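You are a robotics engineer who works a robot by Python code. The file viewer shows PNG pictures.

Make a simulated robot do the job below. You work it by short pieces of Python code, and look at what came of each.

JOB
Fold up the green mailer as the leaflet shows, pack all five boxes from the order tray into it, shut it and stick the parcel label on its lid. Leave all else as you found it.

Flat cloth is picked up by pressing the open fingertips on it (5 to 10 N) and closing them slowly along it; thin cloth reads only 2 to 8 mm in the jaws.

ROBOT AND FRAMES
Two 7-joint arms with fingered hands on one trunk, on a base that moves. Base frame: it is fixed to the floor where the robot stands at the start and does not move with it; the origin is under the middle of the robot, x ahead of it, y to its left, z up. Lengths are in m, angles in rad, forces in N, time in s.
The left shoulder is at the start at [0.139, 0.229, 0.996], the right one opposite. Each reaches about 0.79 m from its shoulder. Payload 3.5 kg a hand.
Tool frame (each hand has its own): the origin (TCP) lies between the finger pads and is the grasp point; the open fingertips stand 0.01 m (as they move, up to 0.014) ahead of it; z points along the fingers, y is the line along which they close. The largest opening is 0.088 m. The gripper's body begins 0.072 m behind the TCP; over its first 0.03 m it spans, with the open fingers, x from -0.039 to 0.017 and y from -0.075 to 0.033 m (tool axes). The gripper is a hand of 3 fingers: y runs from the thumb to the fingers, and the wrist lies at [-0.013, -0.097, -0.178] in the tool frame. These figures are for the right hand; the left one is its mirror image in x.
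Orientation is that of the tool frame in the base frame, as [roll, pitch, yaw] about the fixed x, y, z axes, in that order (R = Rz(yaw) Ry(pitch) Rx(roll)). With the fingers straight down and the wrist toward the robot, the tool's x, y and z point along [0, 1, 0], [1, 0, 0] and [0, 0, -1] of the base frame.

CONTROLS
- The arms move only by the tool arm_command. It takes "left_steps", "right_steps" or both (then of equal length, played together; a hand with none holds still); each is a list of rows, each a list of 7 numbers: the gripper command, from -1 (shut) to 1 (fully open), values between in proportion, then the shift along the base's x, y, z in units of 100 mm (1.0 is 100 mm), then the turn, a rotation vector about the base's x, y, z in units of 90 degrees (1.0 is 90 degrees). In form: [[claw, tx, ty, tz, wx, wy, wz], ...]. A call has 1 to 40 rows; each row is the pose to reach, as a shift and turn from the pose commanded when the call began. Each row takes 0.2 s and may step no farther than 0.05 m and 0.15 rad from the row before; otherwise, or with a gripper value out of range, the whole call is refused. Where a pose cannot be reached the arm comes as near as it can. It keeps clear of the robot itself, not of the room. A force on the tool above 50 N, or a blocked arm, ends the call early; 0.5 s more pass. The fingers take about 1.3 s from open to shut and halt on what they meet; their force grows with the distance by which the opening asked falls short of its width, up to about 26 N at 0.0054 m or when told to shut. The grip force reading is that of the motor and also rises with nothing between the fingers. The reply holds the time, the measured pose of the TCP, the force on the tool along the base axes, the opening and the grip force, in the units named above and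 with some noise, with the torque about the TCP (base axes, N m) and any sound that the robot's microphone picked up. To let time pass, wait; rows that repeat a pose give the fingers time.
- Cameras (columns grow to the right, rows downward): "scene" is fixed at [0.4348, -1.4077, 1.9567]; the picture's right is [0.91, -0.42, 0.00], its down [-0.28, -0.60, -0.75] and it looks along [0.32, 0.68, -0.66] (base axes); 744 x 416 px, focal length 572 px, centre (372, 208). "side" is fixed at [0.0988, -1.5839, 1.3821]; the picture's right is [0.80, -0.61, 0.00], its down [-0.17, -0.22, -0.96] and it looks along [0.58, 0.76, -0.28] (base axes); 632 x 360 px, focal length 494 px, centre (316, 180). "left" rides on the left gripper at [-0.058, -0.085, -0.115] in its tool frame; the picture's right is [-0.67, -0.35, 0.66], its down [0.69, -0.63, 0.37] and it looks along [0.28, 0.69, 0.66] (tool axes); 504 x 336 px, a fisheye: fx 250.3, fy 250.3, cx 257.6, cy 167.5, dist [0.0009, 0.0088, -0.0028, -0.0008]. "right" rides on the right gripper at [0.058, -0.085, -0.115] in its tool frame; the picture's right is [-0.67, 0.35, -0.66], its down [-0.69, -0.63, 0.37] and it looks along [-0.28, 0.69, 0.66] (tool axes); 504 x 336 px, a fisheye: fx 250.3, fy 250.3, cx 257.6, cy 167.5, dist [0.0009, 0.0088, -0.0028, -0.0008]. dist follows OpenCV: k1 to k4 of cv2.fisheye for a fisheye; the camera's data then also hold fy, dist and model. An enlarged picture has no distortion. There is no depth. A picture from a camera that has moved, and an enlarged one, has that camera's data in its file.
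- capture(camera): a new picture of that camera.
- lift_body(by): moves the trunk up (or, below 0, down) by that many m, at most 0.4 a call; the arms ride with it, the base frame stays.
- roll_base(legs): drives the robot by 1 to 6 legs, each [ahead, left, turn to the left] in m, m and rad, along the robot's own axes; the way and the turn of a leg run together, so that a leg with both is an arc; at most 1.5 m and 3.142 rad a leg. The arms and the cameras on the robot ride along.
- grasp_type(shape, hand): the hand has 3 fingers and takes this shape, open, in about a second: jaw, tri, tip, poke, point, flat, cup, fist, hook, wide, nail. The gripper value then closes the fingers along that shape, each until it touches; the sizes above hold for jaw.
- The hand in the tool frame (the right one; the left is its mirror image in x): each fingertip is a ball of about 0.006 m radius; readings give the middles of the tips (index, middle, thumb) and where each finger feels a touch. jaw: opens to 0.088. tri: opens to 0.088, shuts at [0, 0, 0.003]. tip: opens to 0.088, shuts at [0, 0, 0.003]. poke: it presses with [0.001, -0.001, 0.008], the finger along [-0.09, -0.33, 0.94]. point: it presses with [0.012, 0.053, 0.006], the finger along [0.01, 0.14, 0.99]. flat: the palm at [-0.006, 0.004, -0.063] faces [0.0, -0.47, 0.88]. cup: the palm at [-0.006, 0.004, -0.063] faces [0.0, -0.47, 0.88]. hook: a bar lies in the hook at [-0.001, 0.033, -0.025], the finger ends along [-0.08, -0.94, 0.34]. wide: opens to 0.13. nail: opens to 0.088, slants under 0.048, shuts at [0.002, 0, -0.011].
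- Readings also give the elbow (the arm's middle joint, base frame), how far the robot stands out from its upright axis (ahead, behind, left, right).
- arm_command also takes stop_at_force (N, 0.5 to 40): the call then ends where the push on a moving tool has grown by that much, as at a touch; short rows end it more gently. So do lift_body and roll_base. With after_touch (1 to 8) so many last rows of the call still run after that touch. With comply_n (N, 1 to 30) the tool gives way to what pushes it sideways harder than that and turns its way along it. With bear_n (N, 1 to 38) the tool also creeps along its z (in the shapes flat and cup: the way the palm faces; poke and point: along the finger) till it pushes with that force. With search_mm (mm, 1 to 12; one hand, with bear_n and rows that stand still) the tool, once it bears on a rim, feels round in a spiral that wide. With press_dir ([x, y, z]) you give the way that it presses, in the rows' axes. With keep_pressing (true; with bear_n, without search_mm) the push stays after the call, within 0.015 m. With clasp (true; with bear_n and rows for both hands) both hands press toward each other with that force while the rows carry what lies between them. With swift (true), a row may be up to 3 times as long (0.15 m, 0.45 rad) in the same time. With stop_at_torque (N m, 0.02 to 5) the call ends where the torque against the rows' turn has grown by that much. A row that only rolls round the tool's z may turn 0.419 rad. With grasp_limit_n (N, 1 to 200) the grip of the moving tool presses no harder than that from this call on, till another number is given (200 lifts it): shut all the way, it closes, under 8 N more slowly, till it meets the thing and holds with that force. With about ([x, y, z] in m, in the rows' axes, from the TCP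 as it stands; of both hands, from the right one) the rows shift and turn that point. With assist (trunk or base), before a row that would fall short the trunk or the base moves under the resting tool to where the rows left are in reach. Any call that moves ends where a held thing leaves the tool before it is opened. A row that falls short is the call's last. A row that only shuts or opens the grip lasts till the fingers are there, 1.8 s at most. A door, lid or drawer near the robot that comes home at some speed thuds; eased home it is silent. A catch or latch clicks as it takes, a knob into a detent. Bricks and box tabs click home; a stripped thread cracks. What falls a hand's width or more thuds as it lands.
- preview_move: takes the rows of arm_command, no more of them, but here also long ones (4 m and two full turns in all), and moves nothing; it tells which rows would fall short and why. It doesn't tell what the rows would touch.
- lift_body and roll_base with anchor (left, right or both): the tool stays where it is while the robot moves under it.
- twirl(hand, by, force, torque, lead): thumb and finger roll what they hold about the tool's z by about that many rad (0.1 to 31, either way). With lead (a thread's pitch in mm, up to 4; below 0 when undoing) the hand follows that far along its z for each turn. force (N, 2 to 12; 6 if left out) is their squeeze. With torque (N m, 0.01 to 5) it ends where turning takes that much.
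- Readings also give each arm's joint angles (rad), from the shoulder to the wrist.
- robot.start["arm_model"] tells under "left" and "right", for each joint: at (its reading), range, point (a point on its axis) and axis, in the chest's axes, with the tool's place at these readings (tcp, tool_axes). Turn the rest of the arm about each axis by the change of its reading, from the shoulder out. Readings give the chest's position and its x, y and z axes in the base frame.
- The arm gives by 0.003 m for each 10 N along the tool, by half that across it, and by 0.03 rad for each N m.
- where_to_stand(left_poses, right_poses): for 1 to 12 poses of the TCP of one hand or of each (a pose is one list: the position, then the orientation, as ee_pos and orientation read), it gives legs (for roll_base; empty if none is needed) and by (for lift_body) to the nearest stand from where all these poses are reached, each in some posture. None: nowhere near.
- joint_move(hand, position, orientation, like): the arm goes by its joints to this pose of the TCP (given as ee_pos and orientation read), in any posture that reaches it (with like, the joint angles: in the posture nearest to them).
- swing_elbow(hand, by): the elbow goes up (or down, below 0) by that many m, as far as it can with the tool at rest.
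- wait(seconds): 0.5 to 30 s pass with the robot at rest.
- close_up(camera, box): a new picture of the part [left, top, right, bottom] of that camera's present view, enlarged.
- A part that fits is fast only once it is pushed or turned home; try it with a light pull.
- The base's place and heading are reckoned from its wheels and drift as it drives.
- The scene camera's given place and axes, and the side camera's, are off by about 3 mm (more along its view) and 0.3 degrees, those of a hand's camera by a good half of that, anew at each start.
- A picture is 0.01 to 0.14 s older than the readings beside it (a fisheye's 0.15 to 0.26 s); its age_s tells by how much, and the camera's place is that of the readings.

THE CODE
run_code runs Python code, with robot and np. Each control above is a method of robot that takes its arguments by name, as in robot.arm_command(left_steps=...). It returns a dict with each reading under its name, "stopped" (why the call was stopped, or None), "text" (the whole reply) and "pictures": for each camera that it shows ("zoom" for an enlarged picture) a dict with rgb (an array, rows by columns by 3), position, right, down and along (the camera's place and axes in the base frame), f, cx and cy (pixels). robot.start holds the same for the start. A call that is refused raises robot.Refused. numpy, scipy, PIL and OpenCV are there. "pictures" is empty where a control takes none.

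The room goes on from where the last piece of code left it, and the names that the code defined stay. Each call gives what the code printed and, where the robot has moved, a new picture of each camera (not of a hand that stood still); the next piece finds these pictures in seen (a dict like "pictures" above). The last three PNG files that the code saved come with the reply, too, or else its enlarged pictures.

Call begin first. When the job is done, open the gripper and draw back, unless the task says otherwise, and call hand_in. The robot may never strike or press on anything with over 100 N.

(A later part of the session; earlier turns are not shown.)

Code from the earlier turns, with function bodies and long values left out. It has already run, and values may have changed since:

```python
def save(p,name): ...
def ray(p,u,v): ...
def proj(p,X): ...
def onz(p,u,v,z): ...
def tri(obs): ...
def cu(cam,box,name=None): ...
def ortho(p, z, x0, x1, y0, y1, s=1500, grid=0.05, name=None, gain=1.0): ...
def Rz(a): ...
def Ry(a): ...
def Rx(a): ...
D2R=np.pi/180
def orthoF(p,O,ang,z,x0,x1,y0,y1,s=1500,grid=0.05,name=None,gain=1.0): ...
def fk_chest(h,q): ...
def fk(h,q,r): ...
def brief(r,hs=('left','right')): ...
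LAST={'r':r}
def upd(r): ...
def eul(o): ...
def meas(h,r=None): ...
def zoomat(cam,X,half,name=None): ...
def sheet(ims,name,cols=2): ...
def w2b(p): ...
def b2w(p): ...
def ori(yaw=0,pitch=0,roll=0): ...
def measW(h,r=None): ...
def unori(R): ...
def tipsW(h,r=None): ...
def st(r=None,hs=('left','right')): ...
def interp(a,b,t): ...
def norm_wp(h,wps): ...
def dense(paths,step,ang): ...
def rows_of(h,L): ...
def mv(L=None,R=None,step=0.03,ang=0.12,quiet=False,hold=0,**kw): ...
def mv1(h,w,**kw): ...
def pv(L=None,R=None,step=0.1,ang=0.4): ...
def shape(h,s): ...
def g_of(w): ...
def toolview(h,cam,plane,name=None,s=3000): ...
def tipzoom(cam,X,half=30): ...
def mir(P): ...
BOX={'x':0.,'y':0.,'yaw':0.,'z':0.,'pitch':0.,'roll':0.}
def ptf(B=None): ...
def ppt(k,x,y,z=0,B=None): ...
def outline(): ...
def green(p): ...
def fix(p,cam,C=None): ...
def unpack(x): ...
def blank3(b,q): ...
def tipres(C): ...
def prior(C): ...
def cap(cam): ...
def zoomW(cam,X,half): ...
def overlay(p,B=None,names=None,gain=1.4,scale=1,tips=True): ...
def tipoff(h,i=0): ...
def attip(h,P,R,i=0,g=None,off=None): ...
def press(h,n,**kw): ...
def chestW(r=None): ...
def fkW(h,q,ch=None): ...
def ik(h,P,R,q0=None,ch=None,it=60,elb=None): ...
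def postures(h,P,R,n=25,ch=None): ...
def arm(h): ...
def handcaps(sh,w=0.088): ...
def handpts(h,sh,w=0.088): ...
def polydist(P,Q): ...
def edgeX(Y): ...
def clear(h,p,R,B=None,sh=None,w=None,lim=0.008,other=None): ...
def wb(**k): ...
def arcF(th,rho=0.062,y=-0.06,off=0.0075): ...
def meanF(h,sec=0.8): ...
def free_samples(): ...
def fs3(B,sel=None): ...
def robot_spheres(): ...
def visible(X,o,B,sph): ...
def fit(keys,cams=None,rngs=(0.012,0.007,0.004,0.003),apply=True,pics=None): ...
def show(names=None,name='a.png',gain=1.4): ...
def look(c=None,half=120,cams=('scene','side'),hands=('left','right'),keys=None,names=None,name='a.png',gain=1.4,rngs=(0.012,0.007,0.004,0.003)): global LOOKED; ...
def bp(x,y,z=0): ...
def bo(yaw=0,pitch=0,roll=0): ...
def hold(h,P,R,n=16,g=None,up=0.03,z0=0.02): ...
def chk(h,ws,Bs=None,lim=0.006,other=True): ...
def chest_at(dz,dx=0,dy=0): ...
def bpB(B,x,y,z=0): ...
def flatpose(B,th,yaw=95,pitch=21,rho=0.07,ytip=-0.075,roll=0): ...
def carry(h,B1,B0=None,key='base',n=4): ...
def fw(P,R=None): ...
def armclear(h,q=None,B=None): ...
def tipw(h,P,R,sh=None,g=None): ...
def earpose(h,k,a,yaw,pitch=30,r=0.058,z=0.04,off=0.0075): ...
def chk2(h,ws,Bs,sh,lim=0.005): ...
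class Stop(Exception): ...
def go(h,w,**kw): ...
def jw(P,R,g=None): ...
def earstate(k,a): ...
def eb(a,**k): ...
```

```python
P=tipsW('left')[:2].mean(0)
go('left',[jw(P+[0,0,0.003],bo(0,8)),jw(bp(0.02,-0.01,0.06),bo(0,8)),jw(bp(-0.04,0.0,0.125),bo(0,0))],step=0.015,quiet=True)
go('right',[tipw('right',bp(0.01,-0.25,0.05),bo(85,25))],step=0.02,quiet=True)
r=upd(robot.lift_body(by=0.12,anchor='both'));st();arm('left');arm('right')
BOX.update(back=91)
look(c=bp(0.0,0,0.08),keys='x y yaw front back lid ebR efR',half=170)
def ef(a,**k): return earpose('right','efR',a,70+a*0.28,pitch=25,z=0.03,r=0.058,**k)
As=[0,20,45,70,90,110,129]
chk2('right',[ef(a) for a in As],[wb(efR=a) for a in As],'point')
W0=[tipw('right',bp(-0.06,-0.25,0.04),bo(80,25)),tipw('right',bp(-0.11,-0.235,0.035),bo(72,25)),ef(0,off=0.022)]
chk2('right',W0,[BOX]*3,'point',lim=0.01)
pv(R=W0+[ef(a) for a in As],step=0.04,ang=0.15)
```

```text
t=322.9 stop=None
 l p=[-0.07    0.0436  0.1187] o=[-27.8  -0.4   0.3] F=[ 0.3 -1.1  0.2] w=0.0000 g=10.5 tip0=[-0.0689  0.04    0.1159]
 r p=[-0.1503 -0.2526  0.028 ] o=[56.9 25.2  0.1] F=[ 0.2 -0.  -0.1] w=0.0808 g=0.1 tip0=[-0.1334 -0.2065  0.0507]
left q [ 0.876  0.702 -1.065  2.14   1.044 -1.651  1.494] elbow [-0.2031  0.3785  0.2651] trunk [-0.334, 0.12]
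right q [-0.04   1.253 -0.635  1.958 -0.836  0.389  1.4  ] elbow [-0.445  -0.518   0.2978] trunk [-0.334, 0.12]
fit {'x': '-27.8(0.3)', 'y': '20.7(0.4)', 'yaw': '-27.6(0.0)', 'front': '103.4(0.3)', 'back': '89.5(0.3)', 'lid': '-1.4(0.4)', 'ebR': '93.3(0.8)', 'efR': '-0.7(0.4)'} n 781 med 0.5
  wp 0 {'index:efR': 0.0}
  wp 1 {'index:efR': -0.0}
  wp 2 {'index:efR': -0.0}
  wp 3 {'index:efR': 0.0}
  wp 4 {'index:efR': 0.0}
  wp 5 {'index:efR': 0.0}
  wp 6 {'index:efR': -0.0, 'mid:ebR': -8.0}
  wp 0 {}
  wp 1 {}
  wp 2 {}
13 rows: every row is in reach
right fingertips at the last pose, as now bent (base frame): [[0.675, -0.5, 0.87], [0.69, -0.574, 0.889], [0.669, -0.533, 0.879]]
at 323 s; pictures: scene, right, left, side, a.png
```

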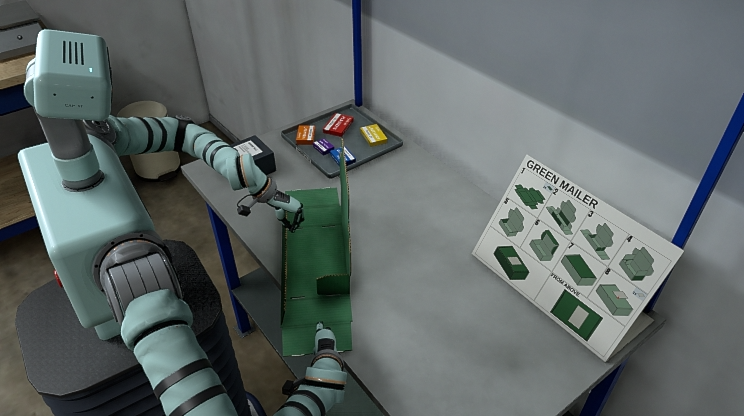

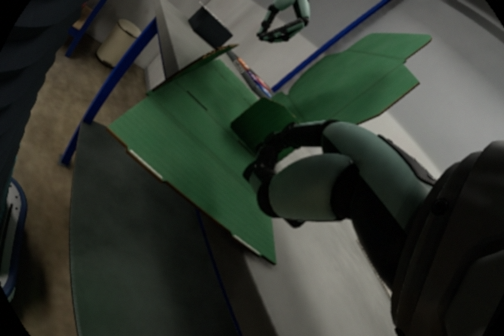

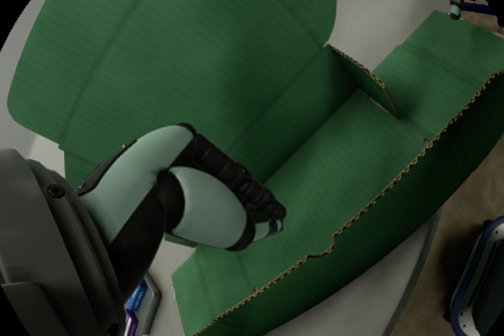

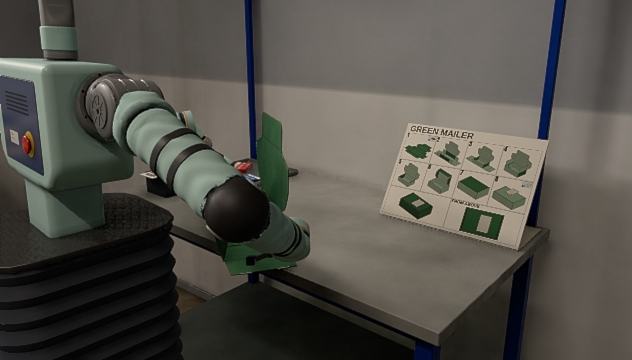

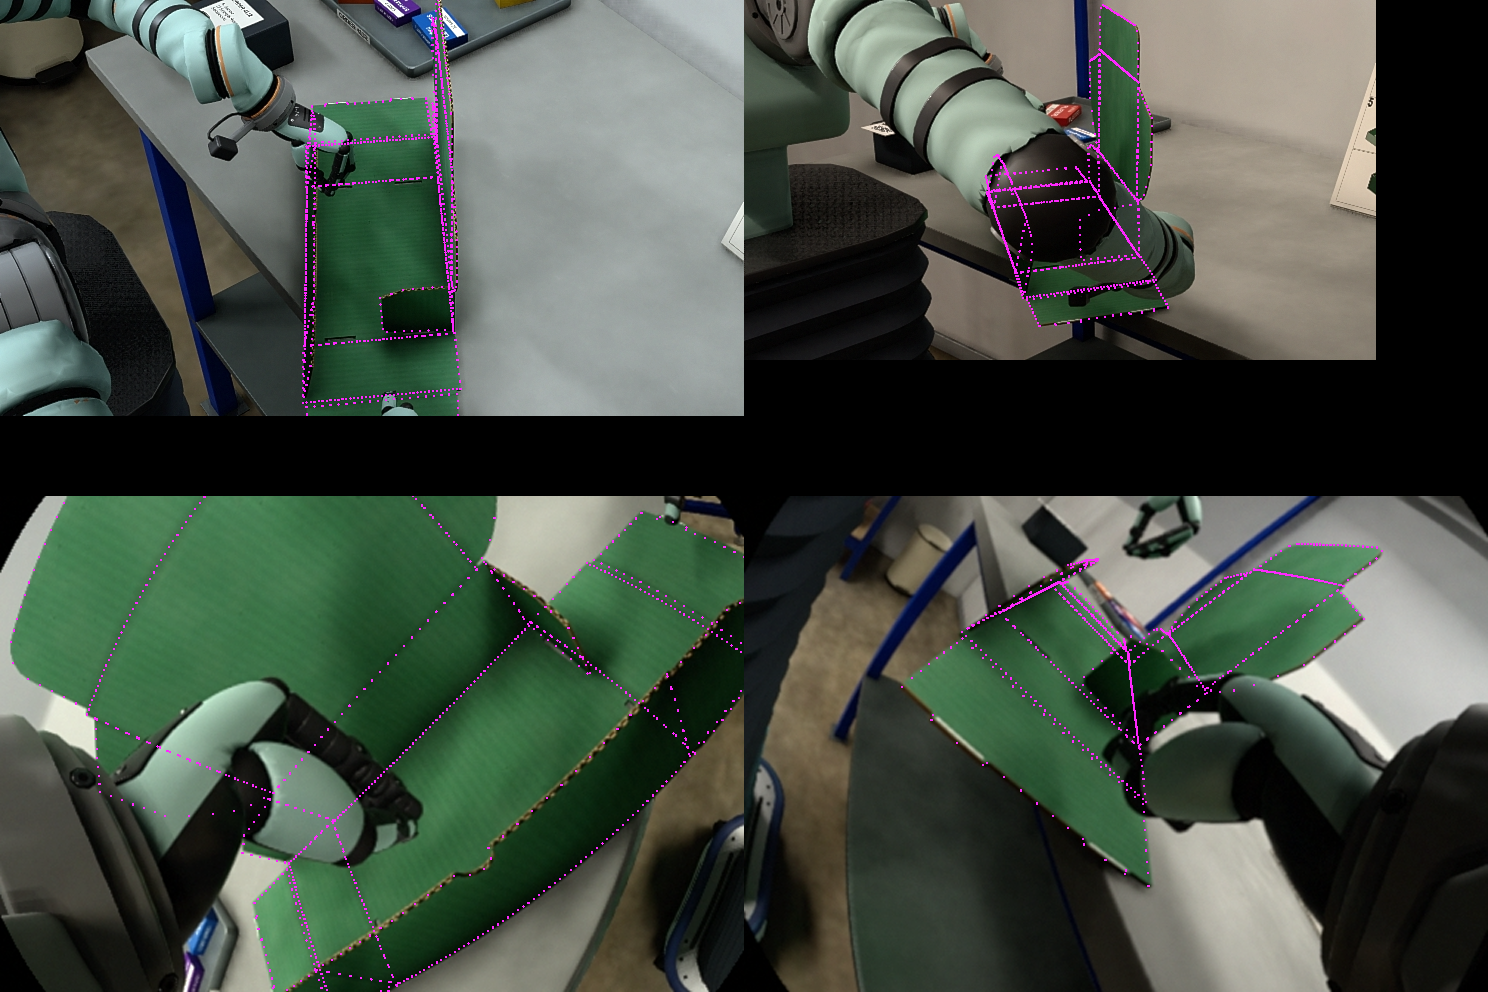

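```python
for yw in(80,88,95): print(yw,clear('right',*earpose('right','efR',129,yw,pitch=25,z=0.03,r=0.058)[:2],wb(efR=129,front=88),sh='point'))
Rg=bo(0,-8)
go('left',[(ppt('front',-0.20,0.0),Rg,g_of(0.035))],hold=3,quiet=True)
go('left',[(ppt('front',-0.17,0.0),Rg),(ppt('front',-0.0837-0.05,0),Rg)],step=0.012,stop_at_force=4,quiet=True)
go('left',[(None,None,-1)],grasp_limit_n=24,hold=2)
press('left',10)
Pn=ppt('front',-0.0837-0.05,0,0,wb(front=86));p,R=measW('left');Pn[2]=p[2]+0.001
L=[interp((p,R,-1),(Pn,bo(0,3),-1),t) for t in np.linspace(0.12,1,8)]
r=upd(robot.arm_command(left_steps=rows_of('left',L),bear_n=12,press_dir=[0,0,-1],keep_pressing=True));st(r,['left'])
BOX.update(front=88)
look(c=bp(0.0,0,0.08),keys='x y yaw front back ebR efR',half=170,rngs=(0.02,0.012,0.007,0.004))
```

```text
80 {'index:efR': 3.9}
88 {'index:efR': 3.9, 'mid:ebR': 5.2}
95 {'index:efR': 3.9, 'mid:ebR': 0.1}
t=329.6 stop=None
 l p=[-0.0916  0.0525  0.0488] o=[-27.4  -8.4  -0. ] F=[-0.1  0.4 -0.3] w=0.0001 g=23.9 tip0=[-0.0918  0.0472  0.0438]
  > left_mean force: [-0.04, -0.02, 0.26]
  > left_touch: [[-0.0047, 0.0002, 0.0041], [0.008, 0.0012, 0.0023], [-0.0009, -0.0024, 0.0026]]
  > right_mean force: [0.08, -0.03, 0.08]
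  > left joints allow a turn about the tool's z of: [5.061, -0.873]
t=331.3 stop=None
 l p=[-0.0904  0.051   0.049 ] o=[-27.4  -8.3   0. ] F=[ 1.3 -1.   8.4] w=0.0001 g=23.5 tip0=[-0.0906  0.0457  0.044 ]
  > left_mean force: [0.9, -0.33, 8.66]
  > left_still pressing with: 10
  > left_touch: [[-0.0042, 0.0003, 0.0037], [0.0089, 0.0007, 0.0022], [-0.0001, -0.0027, 0.0035]]
  > right_mean force: [0.05, 0.01, -0.16]
  > left joints allow a turn about the tool's z of: [5.061, -0.873]
t=333.3 stop=None
 l p=[-0.1069  0.0606  0.0491] o=[-28.2   3.3   0.2] F=[ 0.1 -4.7  8.6] w=0.0001 g=23.7 tip0=[-0.1064  0.0549  0.0447]
  > left_still pressing with: 12
  > left_touch: [[-0.0046, 0.0009, 0.003], [0.0097, 0.0006, 0.002], [-0.0013, -0.002, 0.0018]]
  > left joints allow a turn about the tool's z of: [1.047, -1.396]
fit {'x': '-26.9(0.3)', 'y': '19.7(0.4)', 'yaw': '-28.0(0.1)', 'front': '81.3(0.4)', 'back': '89.7(0.1)', 'ebR': '91.7(0.7)', 'efR': '-0.1(0.5)'} n 734 med 0.56
at 333 s; pictures: scene, left, side, a.png
```

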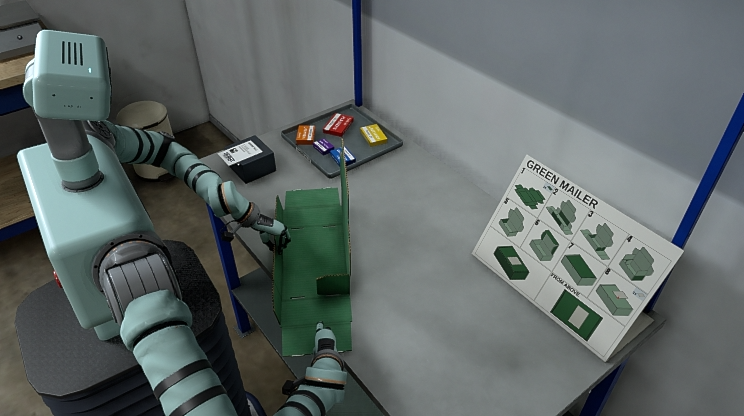

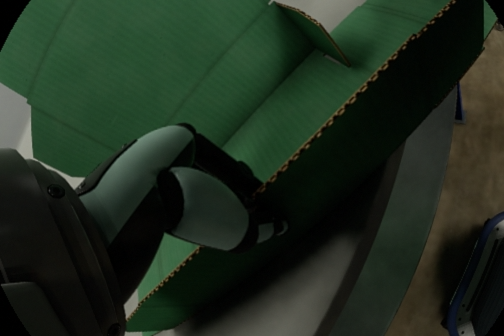

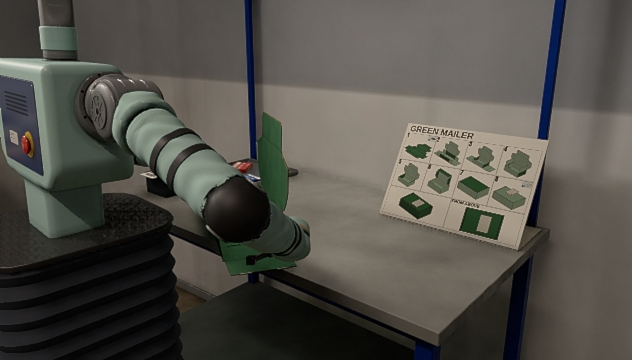

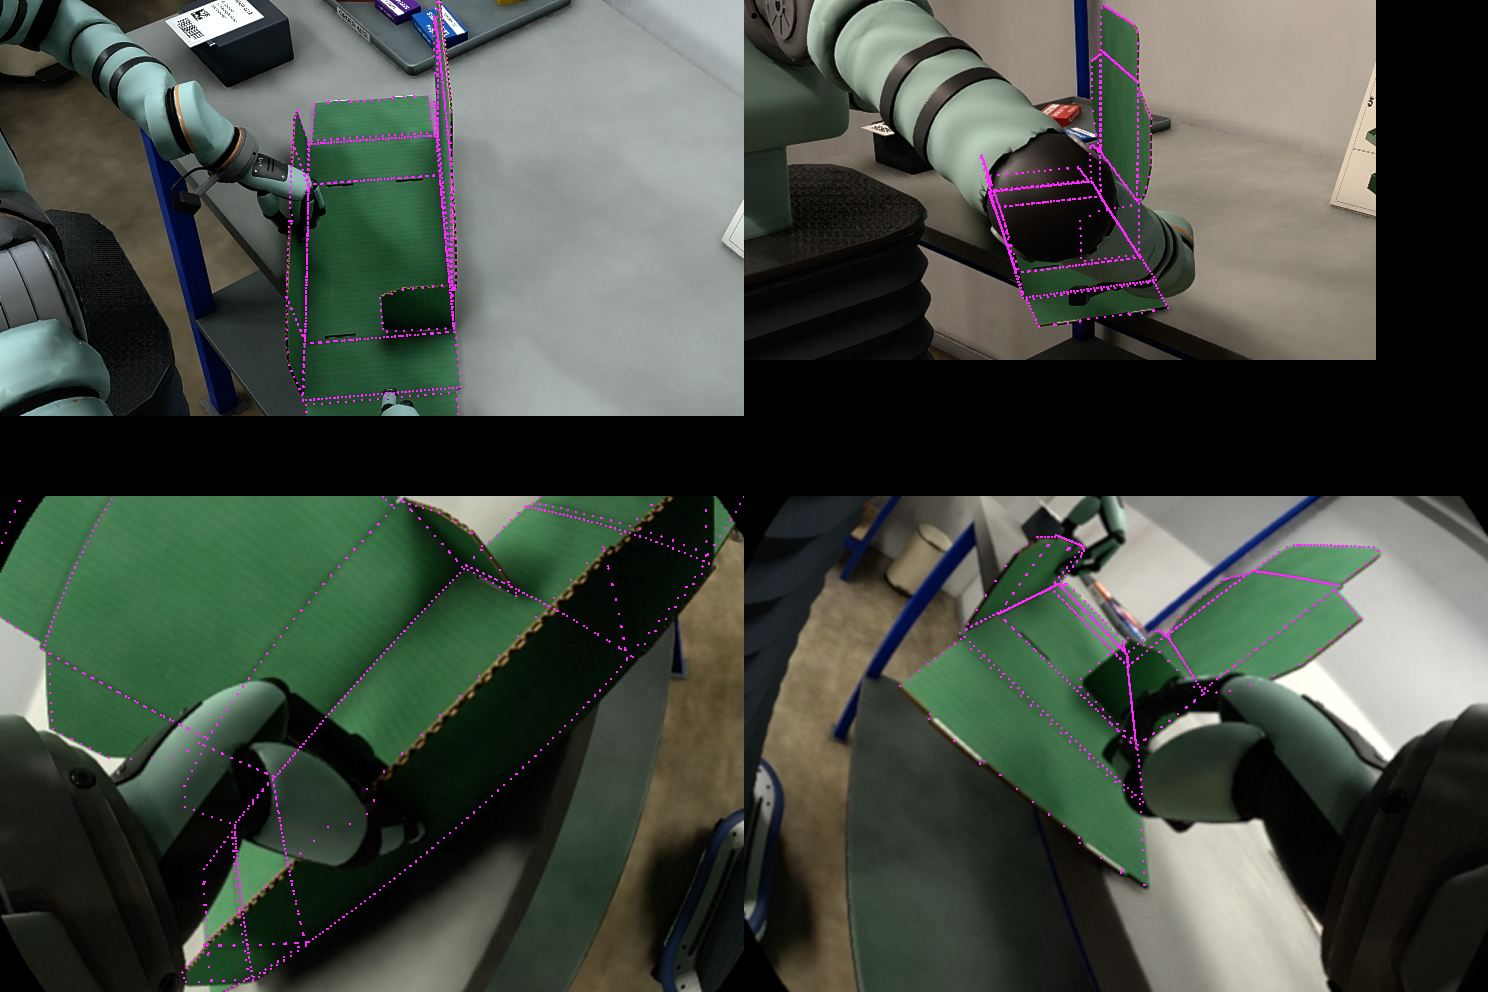

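```python
def ef(a,**k): return earpose('right','efR',a,70+a*0.1,pitch=25,z=0.03,r=0.058,**k)
W0=[tipw('right',bp(-0.06,-0.25,0.04),bo(80,25)),tipw('right',bp(-0.115,-0.235,0.035),bo(72,25)),ef(0,off=0.02)]
go('right',W0,step=0.02,quiet=True)
go('right',[ef(a) for a in(0,15,30,45,60)],step=0.007,stop_at_force=7);print(meanF('right'))
go('right',[ef(a) for a in(75,90,105,118,127)],step=0.007,stop_at_force=7);print(meanF('right'))
BOX.update(efR=125)
look(c=bp(0.0,-0.05,0.05),keys='x y yaw front efR',half=150,name='b.png')
go('right',[ef(a) for a in(110,95,78)]+[ef(78,off=0.025)],step=0.012,quiet=True)
BOX.update(efR=88)
look(c=bp(0.0,-0.05,0.05),keys='x y yaw front efR',half=150,rngs=(0.02,0.012,0.007,0.004))
```

```text
t=341.0 stop=None
 r p=[-0.1632 -0.1469  0.0154] o=[47.7 25.1 -0.1] F=[-1.5 -1.1  0.6] w=0.0808 g=0.1 tip0=[-0.14   -0.105   0.0376]
  > left_still pressing with: 12
  > left_touch: [[-0.0049, 0.0006, 0.0036], [0.0128, -0.0003, 0.0035], [0.0005, -0.0044, 0.0016]]
  > right_touch: [[0.0085, 0.0568, 0.0047], -, -]
  > right joints allow a turn about the tool's z of: [1.92, -4.363]
[-0.57 -0.54  0.03]
t=345.1 stop=None
 r p=[-0.1237 -0.0946  0.0154] o=[54.7 25.   0.1] F=[-0.5 -0.5 -0.1] w=0.0002 g=0.0 tip0=[-0.1051 -0.0492  0.0372]
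  > left_still pressing with: 12
  > left_touch: [[-0.0046, 0.0001, 0.004], [0.0095, 0.0, 0.0012], [0.0003, -0.0035, 0.0022]]
  > right_touch: [[0.0144, 0.0576, 0.004], -, -]
  > right joints allow a turn about the tool's z of: [2.094, -4.363]
[ 0.13 -0.67 -0.34]
fit {'x': '-26.9(0.2)', 'y': '20.8(0.3)', 'yaw': '-28.2(0.0)', 'front': '79.4(0.3)', 'efR': '126.1(0.6)'} n 638 med 0.52
fit {'x': '-27.0(0.2)', 'y': '20.7(0.3)', 'yaw': '-28.2(0.1)', 'front': '80.0(0.4)', 'efR': '87.1(0.6)'} n 652 med 0.65
at 348 s; pictures: scene, right, side, b.png, a.png
```

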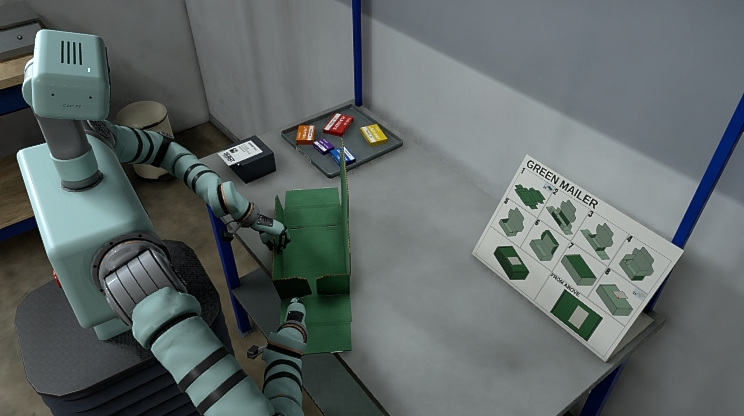

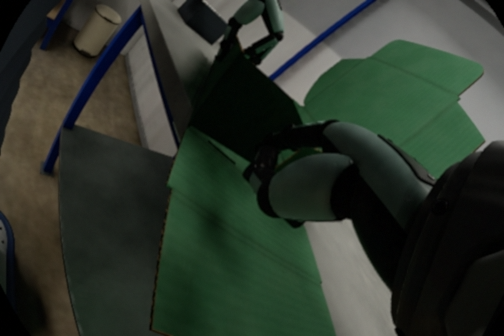

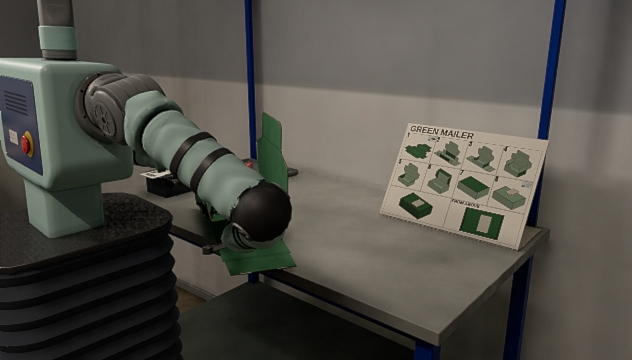

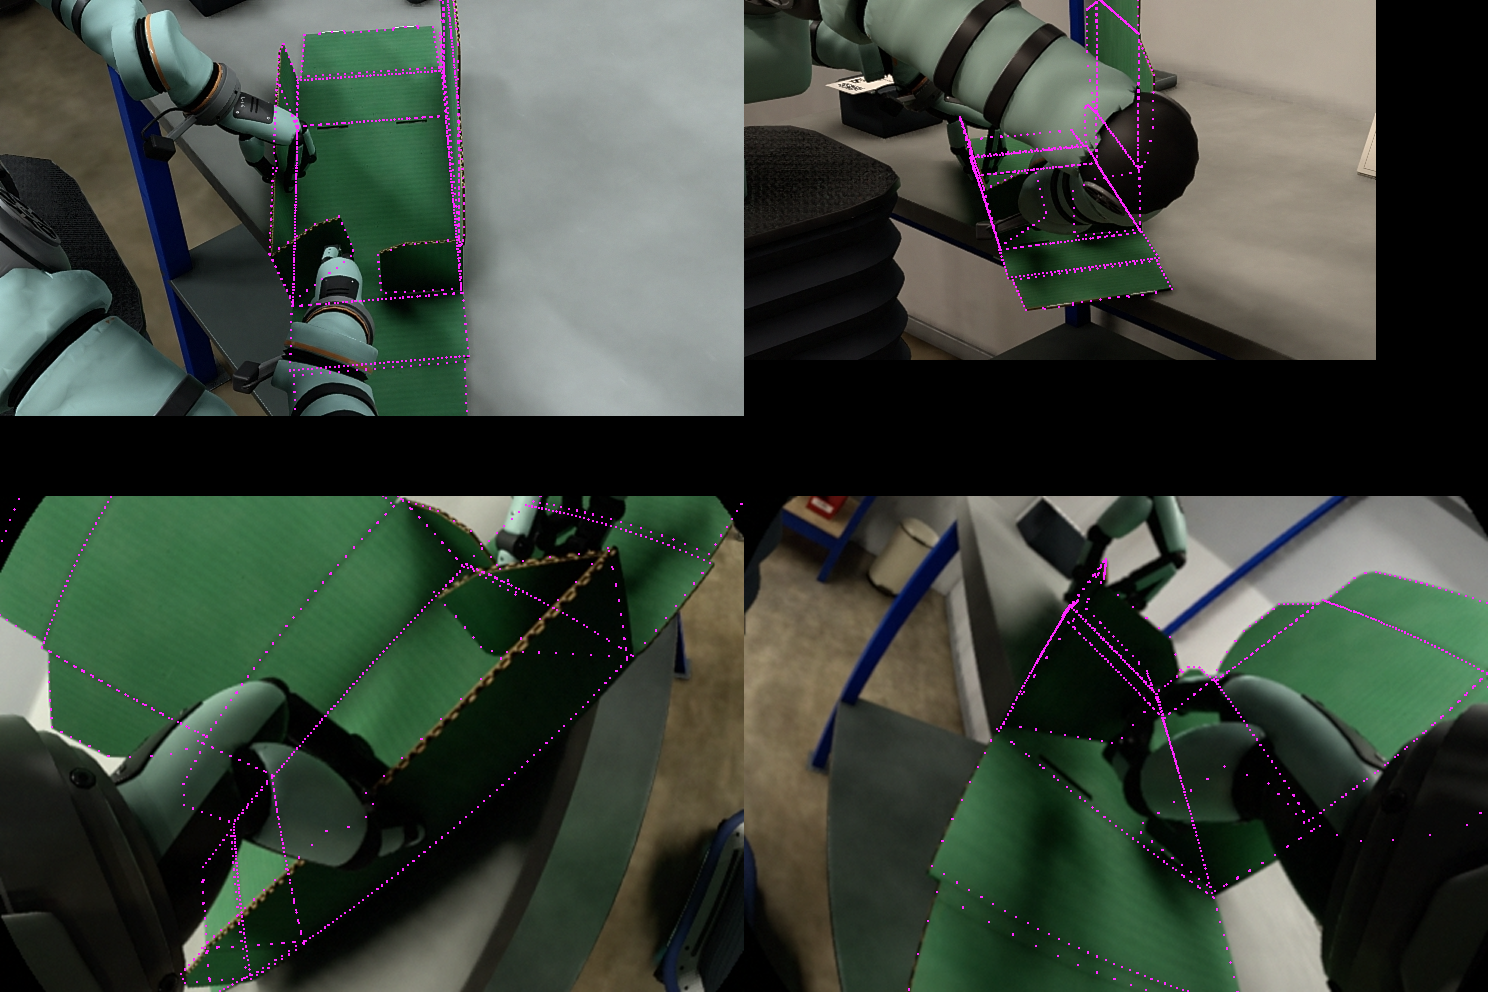

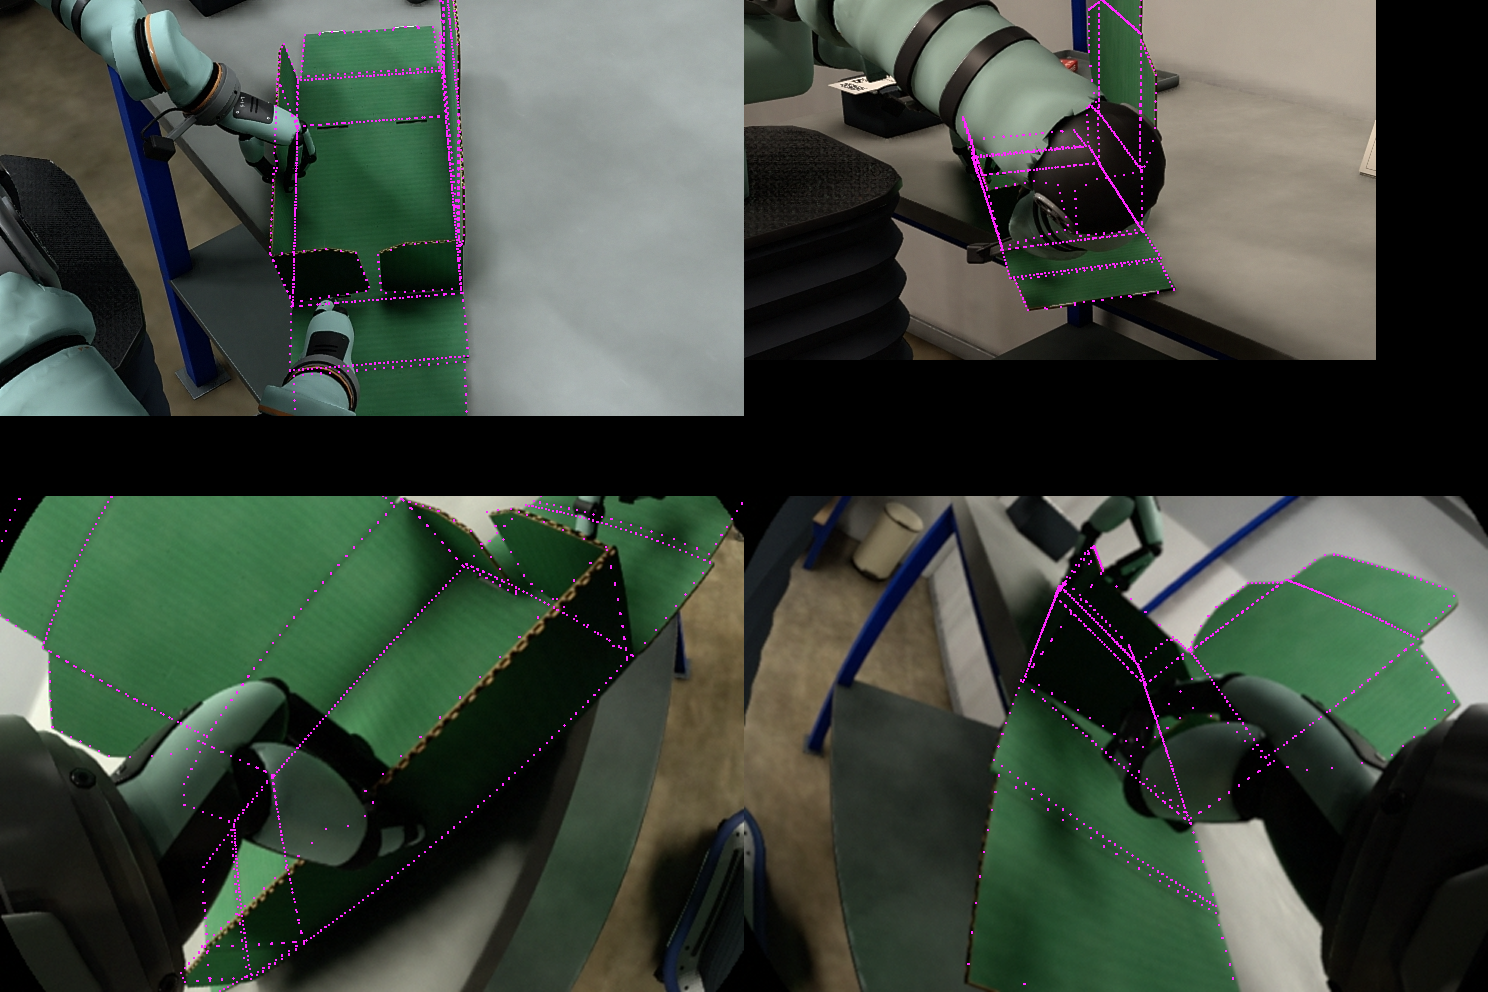

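```python
go('right',[ef(a) for a in(85,100,115,124,130)],step=0.008,stop_at_force=7,quiet=True)
go('right',[ef(a) for a in(110,95,78)]+[ef(78,off=0.03)],step=0.012,quiet=True)
p,R=measW('left');Pn=p+Rz(BOX['yaw']*D2R)@[0.008,0,0.002]
go('left',[(Pn,bo(0,-1))],step=0.003,quiet=True)
go('left',[(None,None,g_of(0.035))],hold=3,quiet=True)
go('left',[(Pn+[0,0,0.065],None)],step=0.015,quiet=True)
go('right',[tipw('right',bp(-0.05,-0.25,0.06),bo(75,25))],step=0.02,quiet=True)
BOX.update(front=90,efR=90)
look(c=bp(0.0,-0.05,0.05),keys='x y yaw front back efR ebR',half=150)
W=[(bp(-0.02,0.03,0.125),bo(-40),g_of(0.07)),(bp(0.0,0.045,0.03),bo(-55))]
chk('left',W+[(bp(0,0.045,0.012),bo(-55),g_of(0.07))],lim=0.015);pv(L=W,step=0.04,ang=0.15)
```

```text
fit {'x': '-28.0(0.2)', 'y': '19.7(0.3)', 'yaw': '-28.2(0.0)', 'front': '92.5(0.3)', 'back': '89.5(0.1)', 'efR': '94.6(0.6)', 'ebR': '94.0(0.6)'} n 856 med 0.51
  wp 2 {'mid:base': 0.0, 'thumb:base': 1.0, 'index:base': 0.0, 'mid:table': 3.0, 'thumb:table': 4.0, 'index:table': 3.0}
8 rows: every row is in reach
left fingertips at the last pose, as now bent (base frame): [[0.747, -0.401, 0.878], [0.761, -0.397, 0.878], [0.74, -0.354, 0.878]]
at 361 s; pictures: scene, right, left, side, a.png
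```

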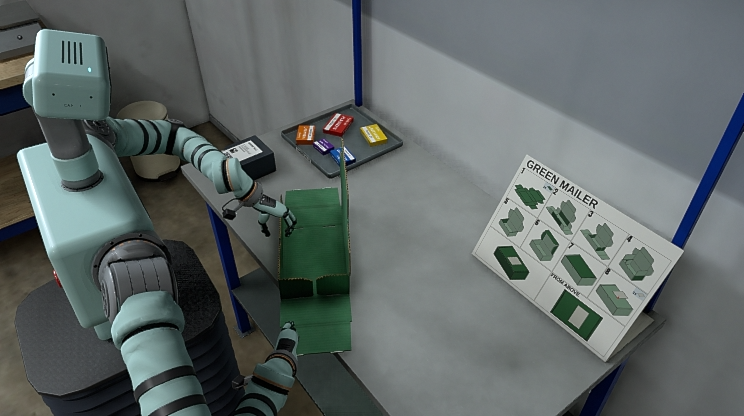

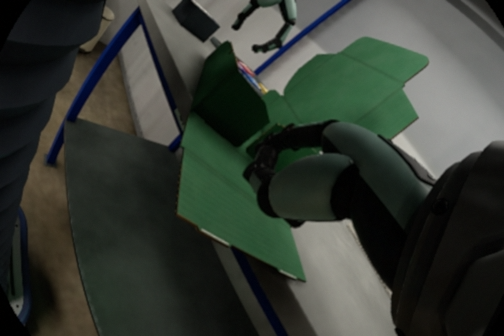

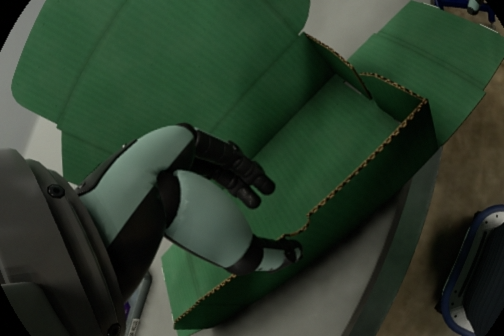

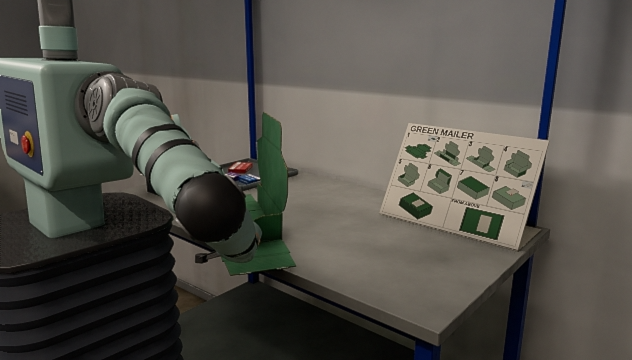

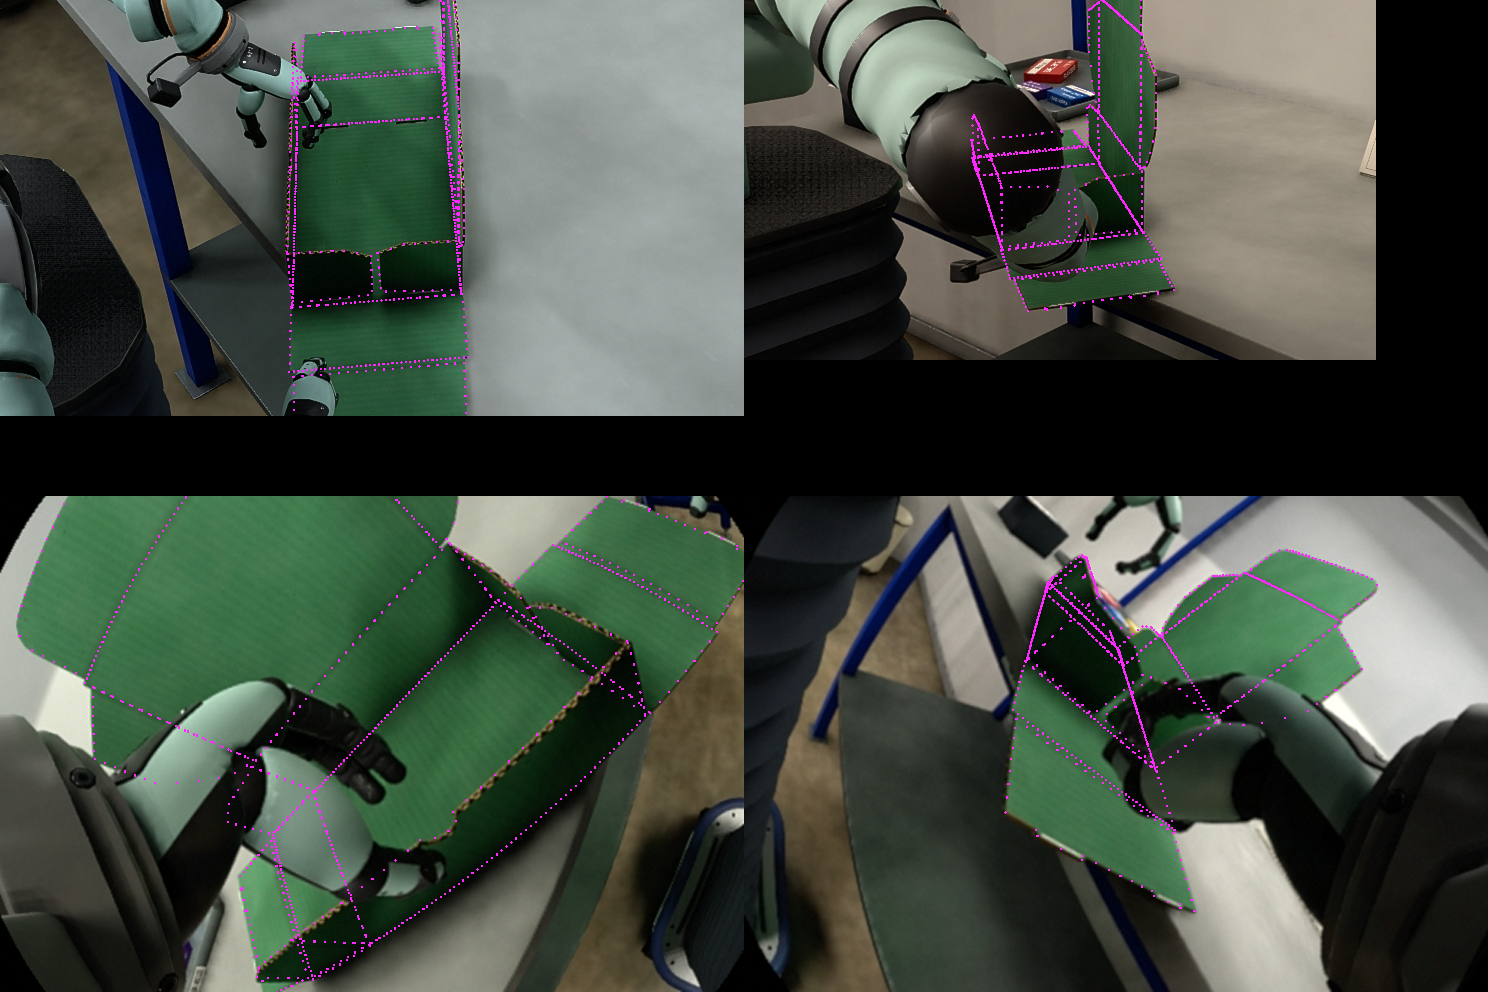

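```python
go('left',W,step=0.02,quiet=True)
mv(L=[(bp(0,0.045,0.004),bo(-55))],step=0.003,stop_at_force=3,quiet=True);press('left',18)
def rollB(n,s,b): return wb(**{'s'+n:s,'t'+n:b,'i'+n:b})
def rollA(n,s,b,pitch,r=0.055,x=-0.005,off=0.0075,w=0.088):
    sg=1 if n=='L' else -1;R=bo(-sg*90,pitch)
    F=ppt('i'+n,x,sg*(0.2143+r),-off,rollB(n,s,b))
    return (F-R@np.array([0,w/2+0.006,0.003]),R,g_of(w))
def rollP(n,b,r=0.046,zt=0.036,x=-0.005,push=0.0015,s=90,sq=0):
    sg=1 if n=='L' else -1;Rb=Rz(BOX['yaw']*D2R)
    F=ppt('i'+n,x,sg*(0.2143+r),-0.0075,rollB(n,s,b));A=bp(x,sg*(0.1375-push),zt)
    d=(F-A)@Rb;pitch=np.degrees(np.arctan2(d[2],-sg*d[1]));R=bo(-sg*90,pitch);w=np.linalg.norm(d)-0.012
    return ((F+A)/2-R@[0,0,0.003],R,g_of(w-sq))
PA=[(5,2,70),(15,6,70),(28,11,68),(42,14,66),(56,16,64),(70,17,62),(82,18,62),(90,21,62)]
PB=[28,36,44,52,60,68,75,81,86,90]
WA=[rollA('R',s,b,p,r=0.055-0.005*s/90,x=-0.015+0.01*min(1,s/30)) for s,b,p in PA];WB=[rollP('R',b) for b in PB]
def chk3(h,ws,Bs,lim=0.004):
    for i,(w,B) in enumerate(zip(ws,Bs)):
        ww=(w[2]+1)/2*0.088;N,P,r=handpts(h,'jaw',ww);X=P@w[1].T+w[0];cx,cy=b2w([*LAST['r']['robot x, y, heading'][:2],0])[:2]
        acc=(np.linalg.norm(np.c_[np.maximum(X[:,0]-cx-0.24,0),np.maximum(abs(X[:,1]-cy)-0.21,0),np.maximum(X[:,2]-0.04,0)],axis=1)-r).min()
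        print('  wp',i,'w %.3f pitch %.0f acc %.3f'%(ww,unori(w[1])[1],acc),clear(h,w[0],w[1],B,sh='jaw',w=ww,lim=lim,other=True))
chk3('right',WA+WB,[rollB('R',s,b) for s,b,p in PA]+[rollB('R',90,b) for b in PB])
w0=rollA('R',0,0,70,r=0.065,x=-0.015,off=0.022);w1=rollA('R',0,0,70,r=0.12,x=-0.015,off=0.022)
W0=[(bp(-0.02,-0.36,0.06),bo(85,45),1),w1,w0];chk3('right',W0,[BOX]*3,lim=0.01)
pv(R=W0+WA+WB,step=0.1,ang=0.3)
look(c=bp(0.0,-0.05,0.1),keys='x y yaw back lid lfR',half=150)
```

```text
t=367.4 stop=None
 l p=[-0.006   0.0585  0.0115] o=[-83.2   0.7   0.3] F=[ 0.2  1.7 20. ] w=0.0698 g=0.0 tip0=[-0.0062  0.0168  0.0091]
  > left_mean force: [0.23, 1.37, 15.58]
  > left_still pressing with: 18
  > left_touch: [-, [0.0077, 0.0406, 0.0104], [-0.0016, -0.0473, 0.0077]]
  > right_mean force: [-0.08, 0.07, -0.08]
  > left joints allow a turn about the tool's z of: [1.396, -2.443]
  wp 0 w 0.088 pitch 70 acc 0.045 {'mid:iR': -5.5, 'index:iR': 0.0}
  wp 1 w 0.088 pitch 70 acc 0.048 {'mid:iR': -8.4, 'index:iR': -0.0}
  wp 2 w 0.088 pitch 68 acc 0.059 {'mid:iR': -3.8, 'index:iR': 0.0}
  wp 3 w 0.088 pitch 66 acc 0.055 {'mid:iR': -0.0, 'index:iR': -0.0}
  wp 4 w 0.088 pitch 64 acc 0.042 {'mid:iR': 0.0, 'index:iR': 0.0}
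  wp 5 w 0.088 pitch 62 acc 0.022 {'mid:iR': 0.0, 'index:iR': 0.0}
  wp 6 w 0.088 pitch 62 acc 0.007 {'mid:iR': -0.0, 'index:iR': -0.0}
  wp 7 w 0.088 pitch 62 acc 0.003 {'mid:iR': -0.0, 'index:iR': -0.0}
  wp 8 w 0.080 pitch 62 acc 0.000 {'thumb:sR': -0.6, 'mid:iR': 0.0, 'index:iR': 0.0}
  wp 9 w 0.075 pitch 54 acc 0.014 {'thumb:sR': -0.7, 'mid:iR': -0.0, 'index:iR': -0.0}
  wp 10 w 0.068 pitch 46 acc 0.029 {'thumb:sR': -0.8, 'mid:iR': -0.0, 'index:iR': -0.0}
  wp 11 w 0.060 pitch 37 acc 0.045 {'thumb:sR': -0.9, 'mid:iR': 0.0, 'index:iR': 0.0}
  wp 12 w 0.051 pitch 29 acc 0.060 {'thumb:sR': -1.0, 'mid:iR': 0.0, 'index:iR': 0.0}
  wp 13 w 0.040 pitch 20 acc 0.075 {'thumb:sR': -1.2, 'mid:iR': 0.0, 'index:iR': 0.0}
  wp 14 w 0.031 pitch 12 acc 0.088 {'thumb:sR': -1.3, 'mid:iR': -0.0, 'index:iR': -0.0}
  wp 15 w 0.022 pitch 5 acc 0.100 {'thumb:sR': -1.4, 'thumb:tR': 3.8, 'mid:iR': 0.0, 'index:iR': 0.0}
  wp 16 w 0.014 pitch -1 acc 0.110 {'index:efR': 3.3, 'mid:ebR': 3.6, 'thumb:sR': -1.8, 'thumb:tR': 1.3, 'mid:iR': 0.0, 'index:iR': 0.0}
  wp 17 w 0.008 pitch -7 acc 0.119 {'mid:efR': 0.5, 'index:efR': -3.0, 'mid:ebR': -2.7, 'thumb:sR': -3.1, 'thumb:tR': -1.3, 'mid:iR': 0.0, 'thumb:iR': 3.2, 'index:iR': 0.0}
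  wp 0 w 0.088 pitch 45 acc 0.073 {}
  wp 1 w 0.088 pitch 70 acc 0.060 {}
  wp 2 w 0.088 pitch 70 acc 0.044 {'mid:iR': 0.4}
23 rows: every row is in reach
right fingertips at the last pose, as now bent (base frame): [[0.692, -0.483, 0.881], [0.692, -0.538, 0.936], [0.68, -0.504, 0.906]]
fit {'x': '-28.4(0.3)', 'y': '20.6(0.3)', 'yaw': '-28.0(0.1)', 'back': '88.5(0.4)', 'lid': '0.3(0.5)', 'lfR': '0.5(0.5)'} n 759 med 0.66
at 367 s; pictures: scene, left, side, a.png
```

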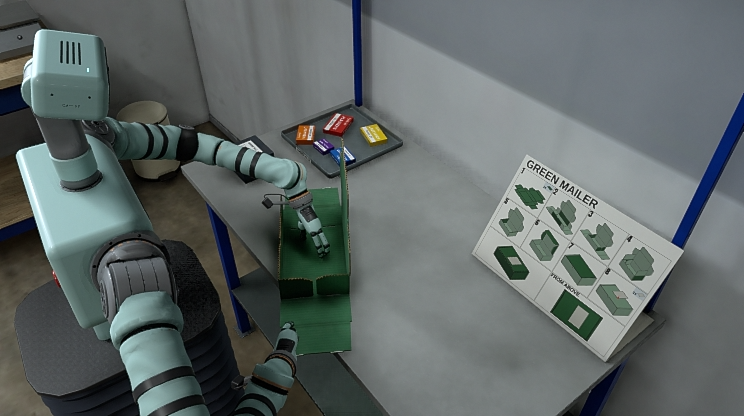

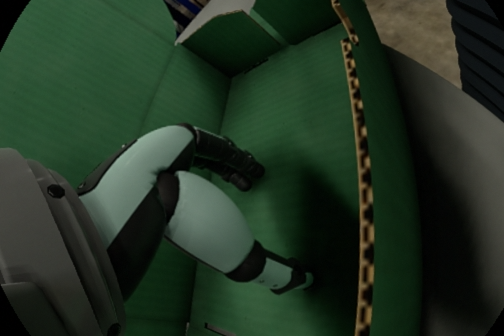

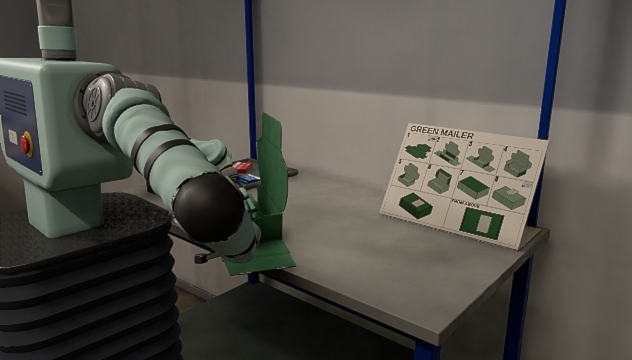

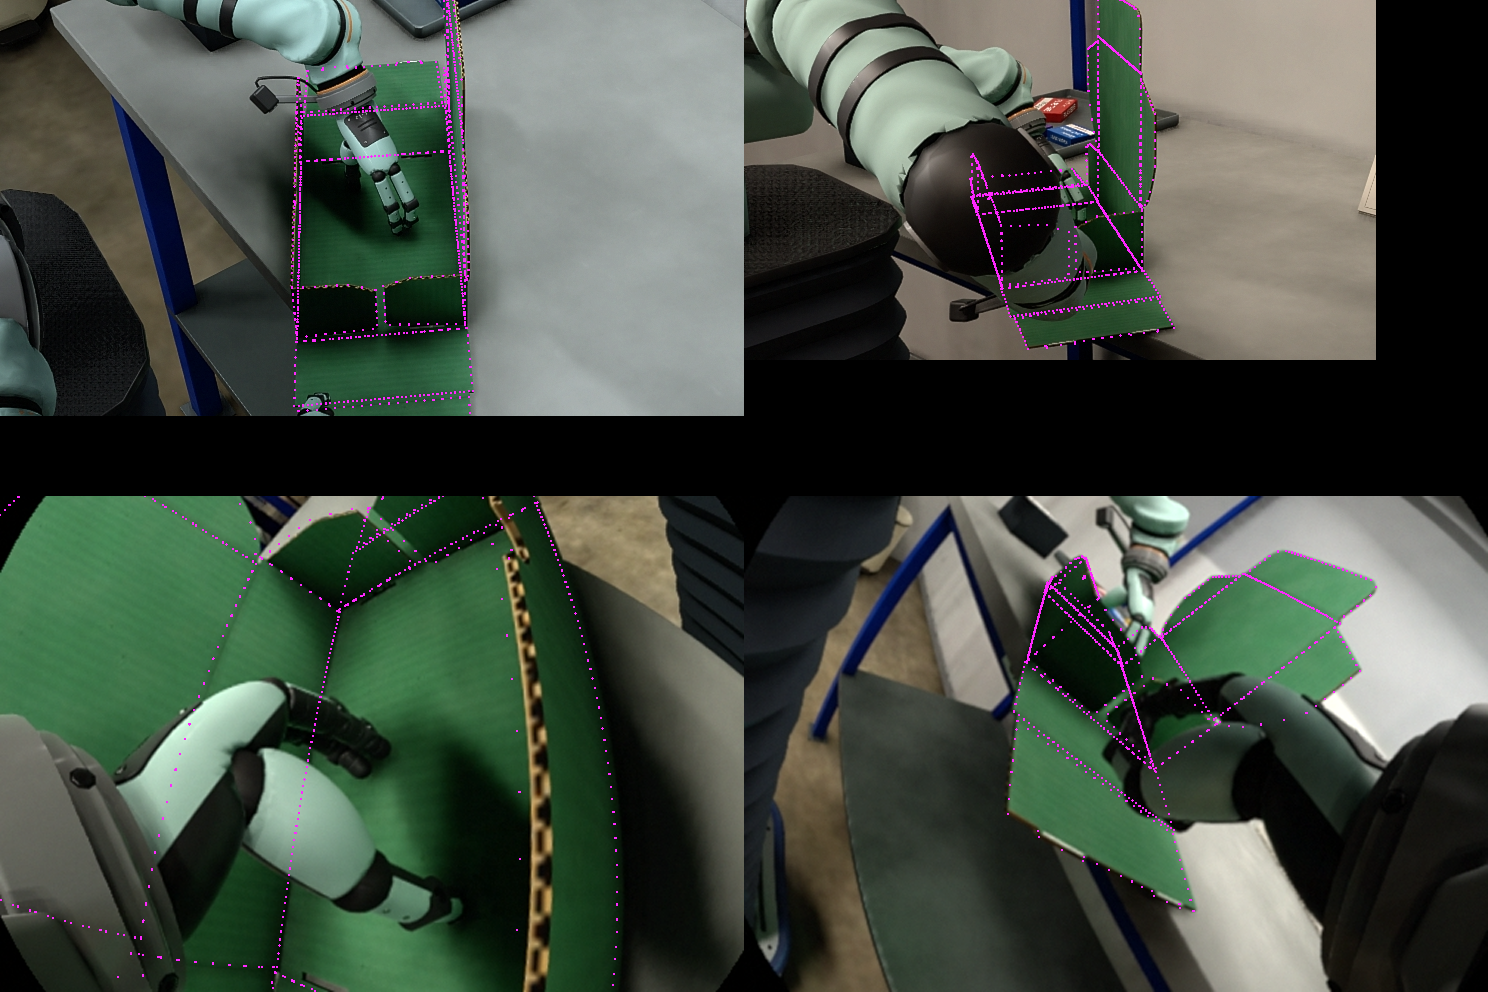

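```python
r=upd(robot.lift_body(by=-0.05,anchor='both'));press('left',18)
go('right',[tipw('right',bp(-0.02,-0.31,0.085),bo(85,35))],step=0.02,quiet=True);shape('right','jaw')
r=pv(R=W0+WA+WB,step=0.1,ang=0.3);assert 'every row' in r['text']
go('right',W0[:2],step=0.02,quiet=True);arm('right')
go('right',W0[2:],step=0.01,stop_at_force=5)
go('right',WA[:5],step=0.009,stop_at_force=7);print(meanF('right'))
BOX.update(sR=56,tR=15,iR=15)
look(c=bp(0.0,-0.1,0.08),keys='x y yaw sR tR iR lfR',half=150,rngs=(0.02,0.012,0.007,0.004))
```

```text
t=370.7 stop=None
 l p=[-0.0072  0.058   0.0112] o=[-83.2   0.4   0.3] F=[ 0.2 -0.  18.3] w=0.0676 g=0.0 tip0=[-0.0073  0.0184  0.0072]
  > left_mean force: [0.58, 0.51, 17.9]
  > left_still pressing with: 18
  > left_touch: [[-0.0077, 0.0436, 0.0093], [0.0066, 0.0407, 0.0094], [-0.0016, -0.044, 0.0094]]
  > right_mean force: [-0.09, 0.05, 0.13]
  > left joints allow a turn about the tool's z of: [3.84, -2.443]
22 rows: every row is in reach
right fingertips at the last pose, as now bent (base frame): [[0.694, -0.488, 0.88], [0.708, -0.494, 0.879], [0.666, -0.582, 0.893]]
right q [-0.141  0.726 -0.389  1.127 -0.833  1.845  0.122] elbow [-0.4743 -0.4271  0.1225] trunk [-0.284, 0.17]
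t=379.2 stop=None
 r p=[-0.1819 -0.2363 -0.0661] o=[61.8 69.8  0.2] F=[-0.5  0.3  0.6] w=0.0830 g=0.1 tip0=[-0.1766 -0.218  -0.0205]
  > left_still pressing with: 18
  > left_touch: [[-0.0069, 0.0433, 0.0091], [0.0065, 0.0414, 0.0091], [-0.0031, -0.045, 0.0088]]
  > right joints allow a turn about the tool's z of: [4.538, -6.283]
t=386.7 stop=None
 r p=[-0.1312 -0.1631  0.0796] o=[61.3 64.1  0.1] F=[ 0.   0.2 -0.6] w=0.0816 g=0.1 tip0=[-0.1245 -0.1404  0.1239]
  > left_still pressing with: 18
  > left_touch: [[-0.0071, 0.0427, 0.0089], [0.0075, 0.0403, 0.0092], [-0.0032, -0.0452, 0.009]]
  > right_touch: [-, [-0.006, 0.0512, 0.0101], -]
  > right joints allow a turn about the tool's z of: [1.92, -3.491]
[ 0.   -0.6  -0.78]
fit {'x': '-28.9(0.3)', 'y': '19.7(0.4)', 'yaw': '-28.0(0.1)', 'sR': '64.0(0.6)', 'tR': '42.4(11.1)', 'iR': '-33.4(11.7)', 'lfR': '0.8(0.5)'} n 656 med 0.84
at 390 s; pictures: scene, right, side, a.png
```

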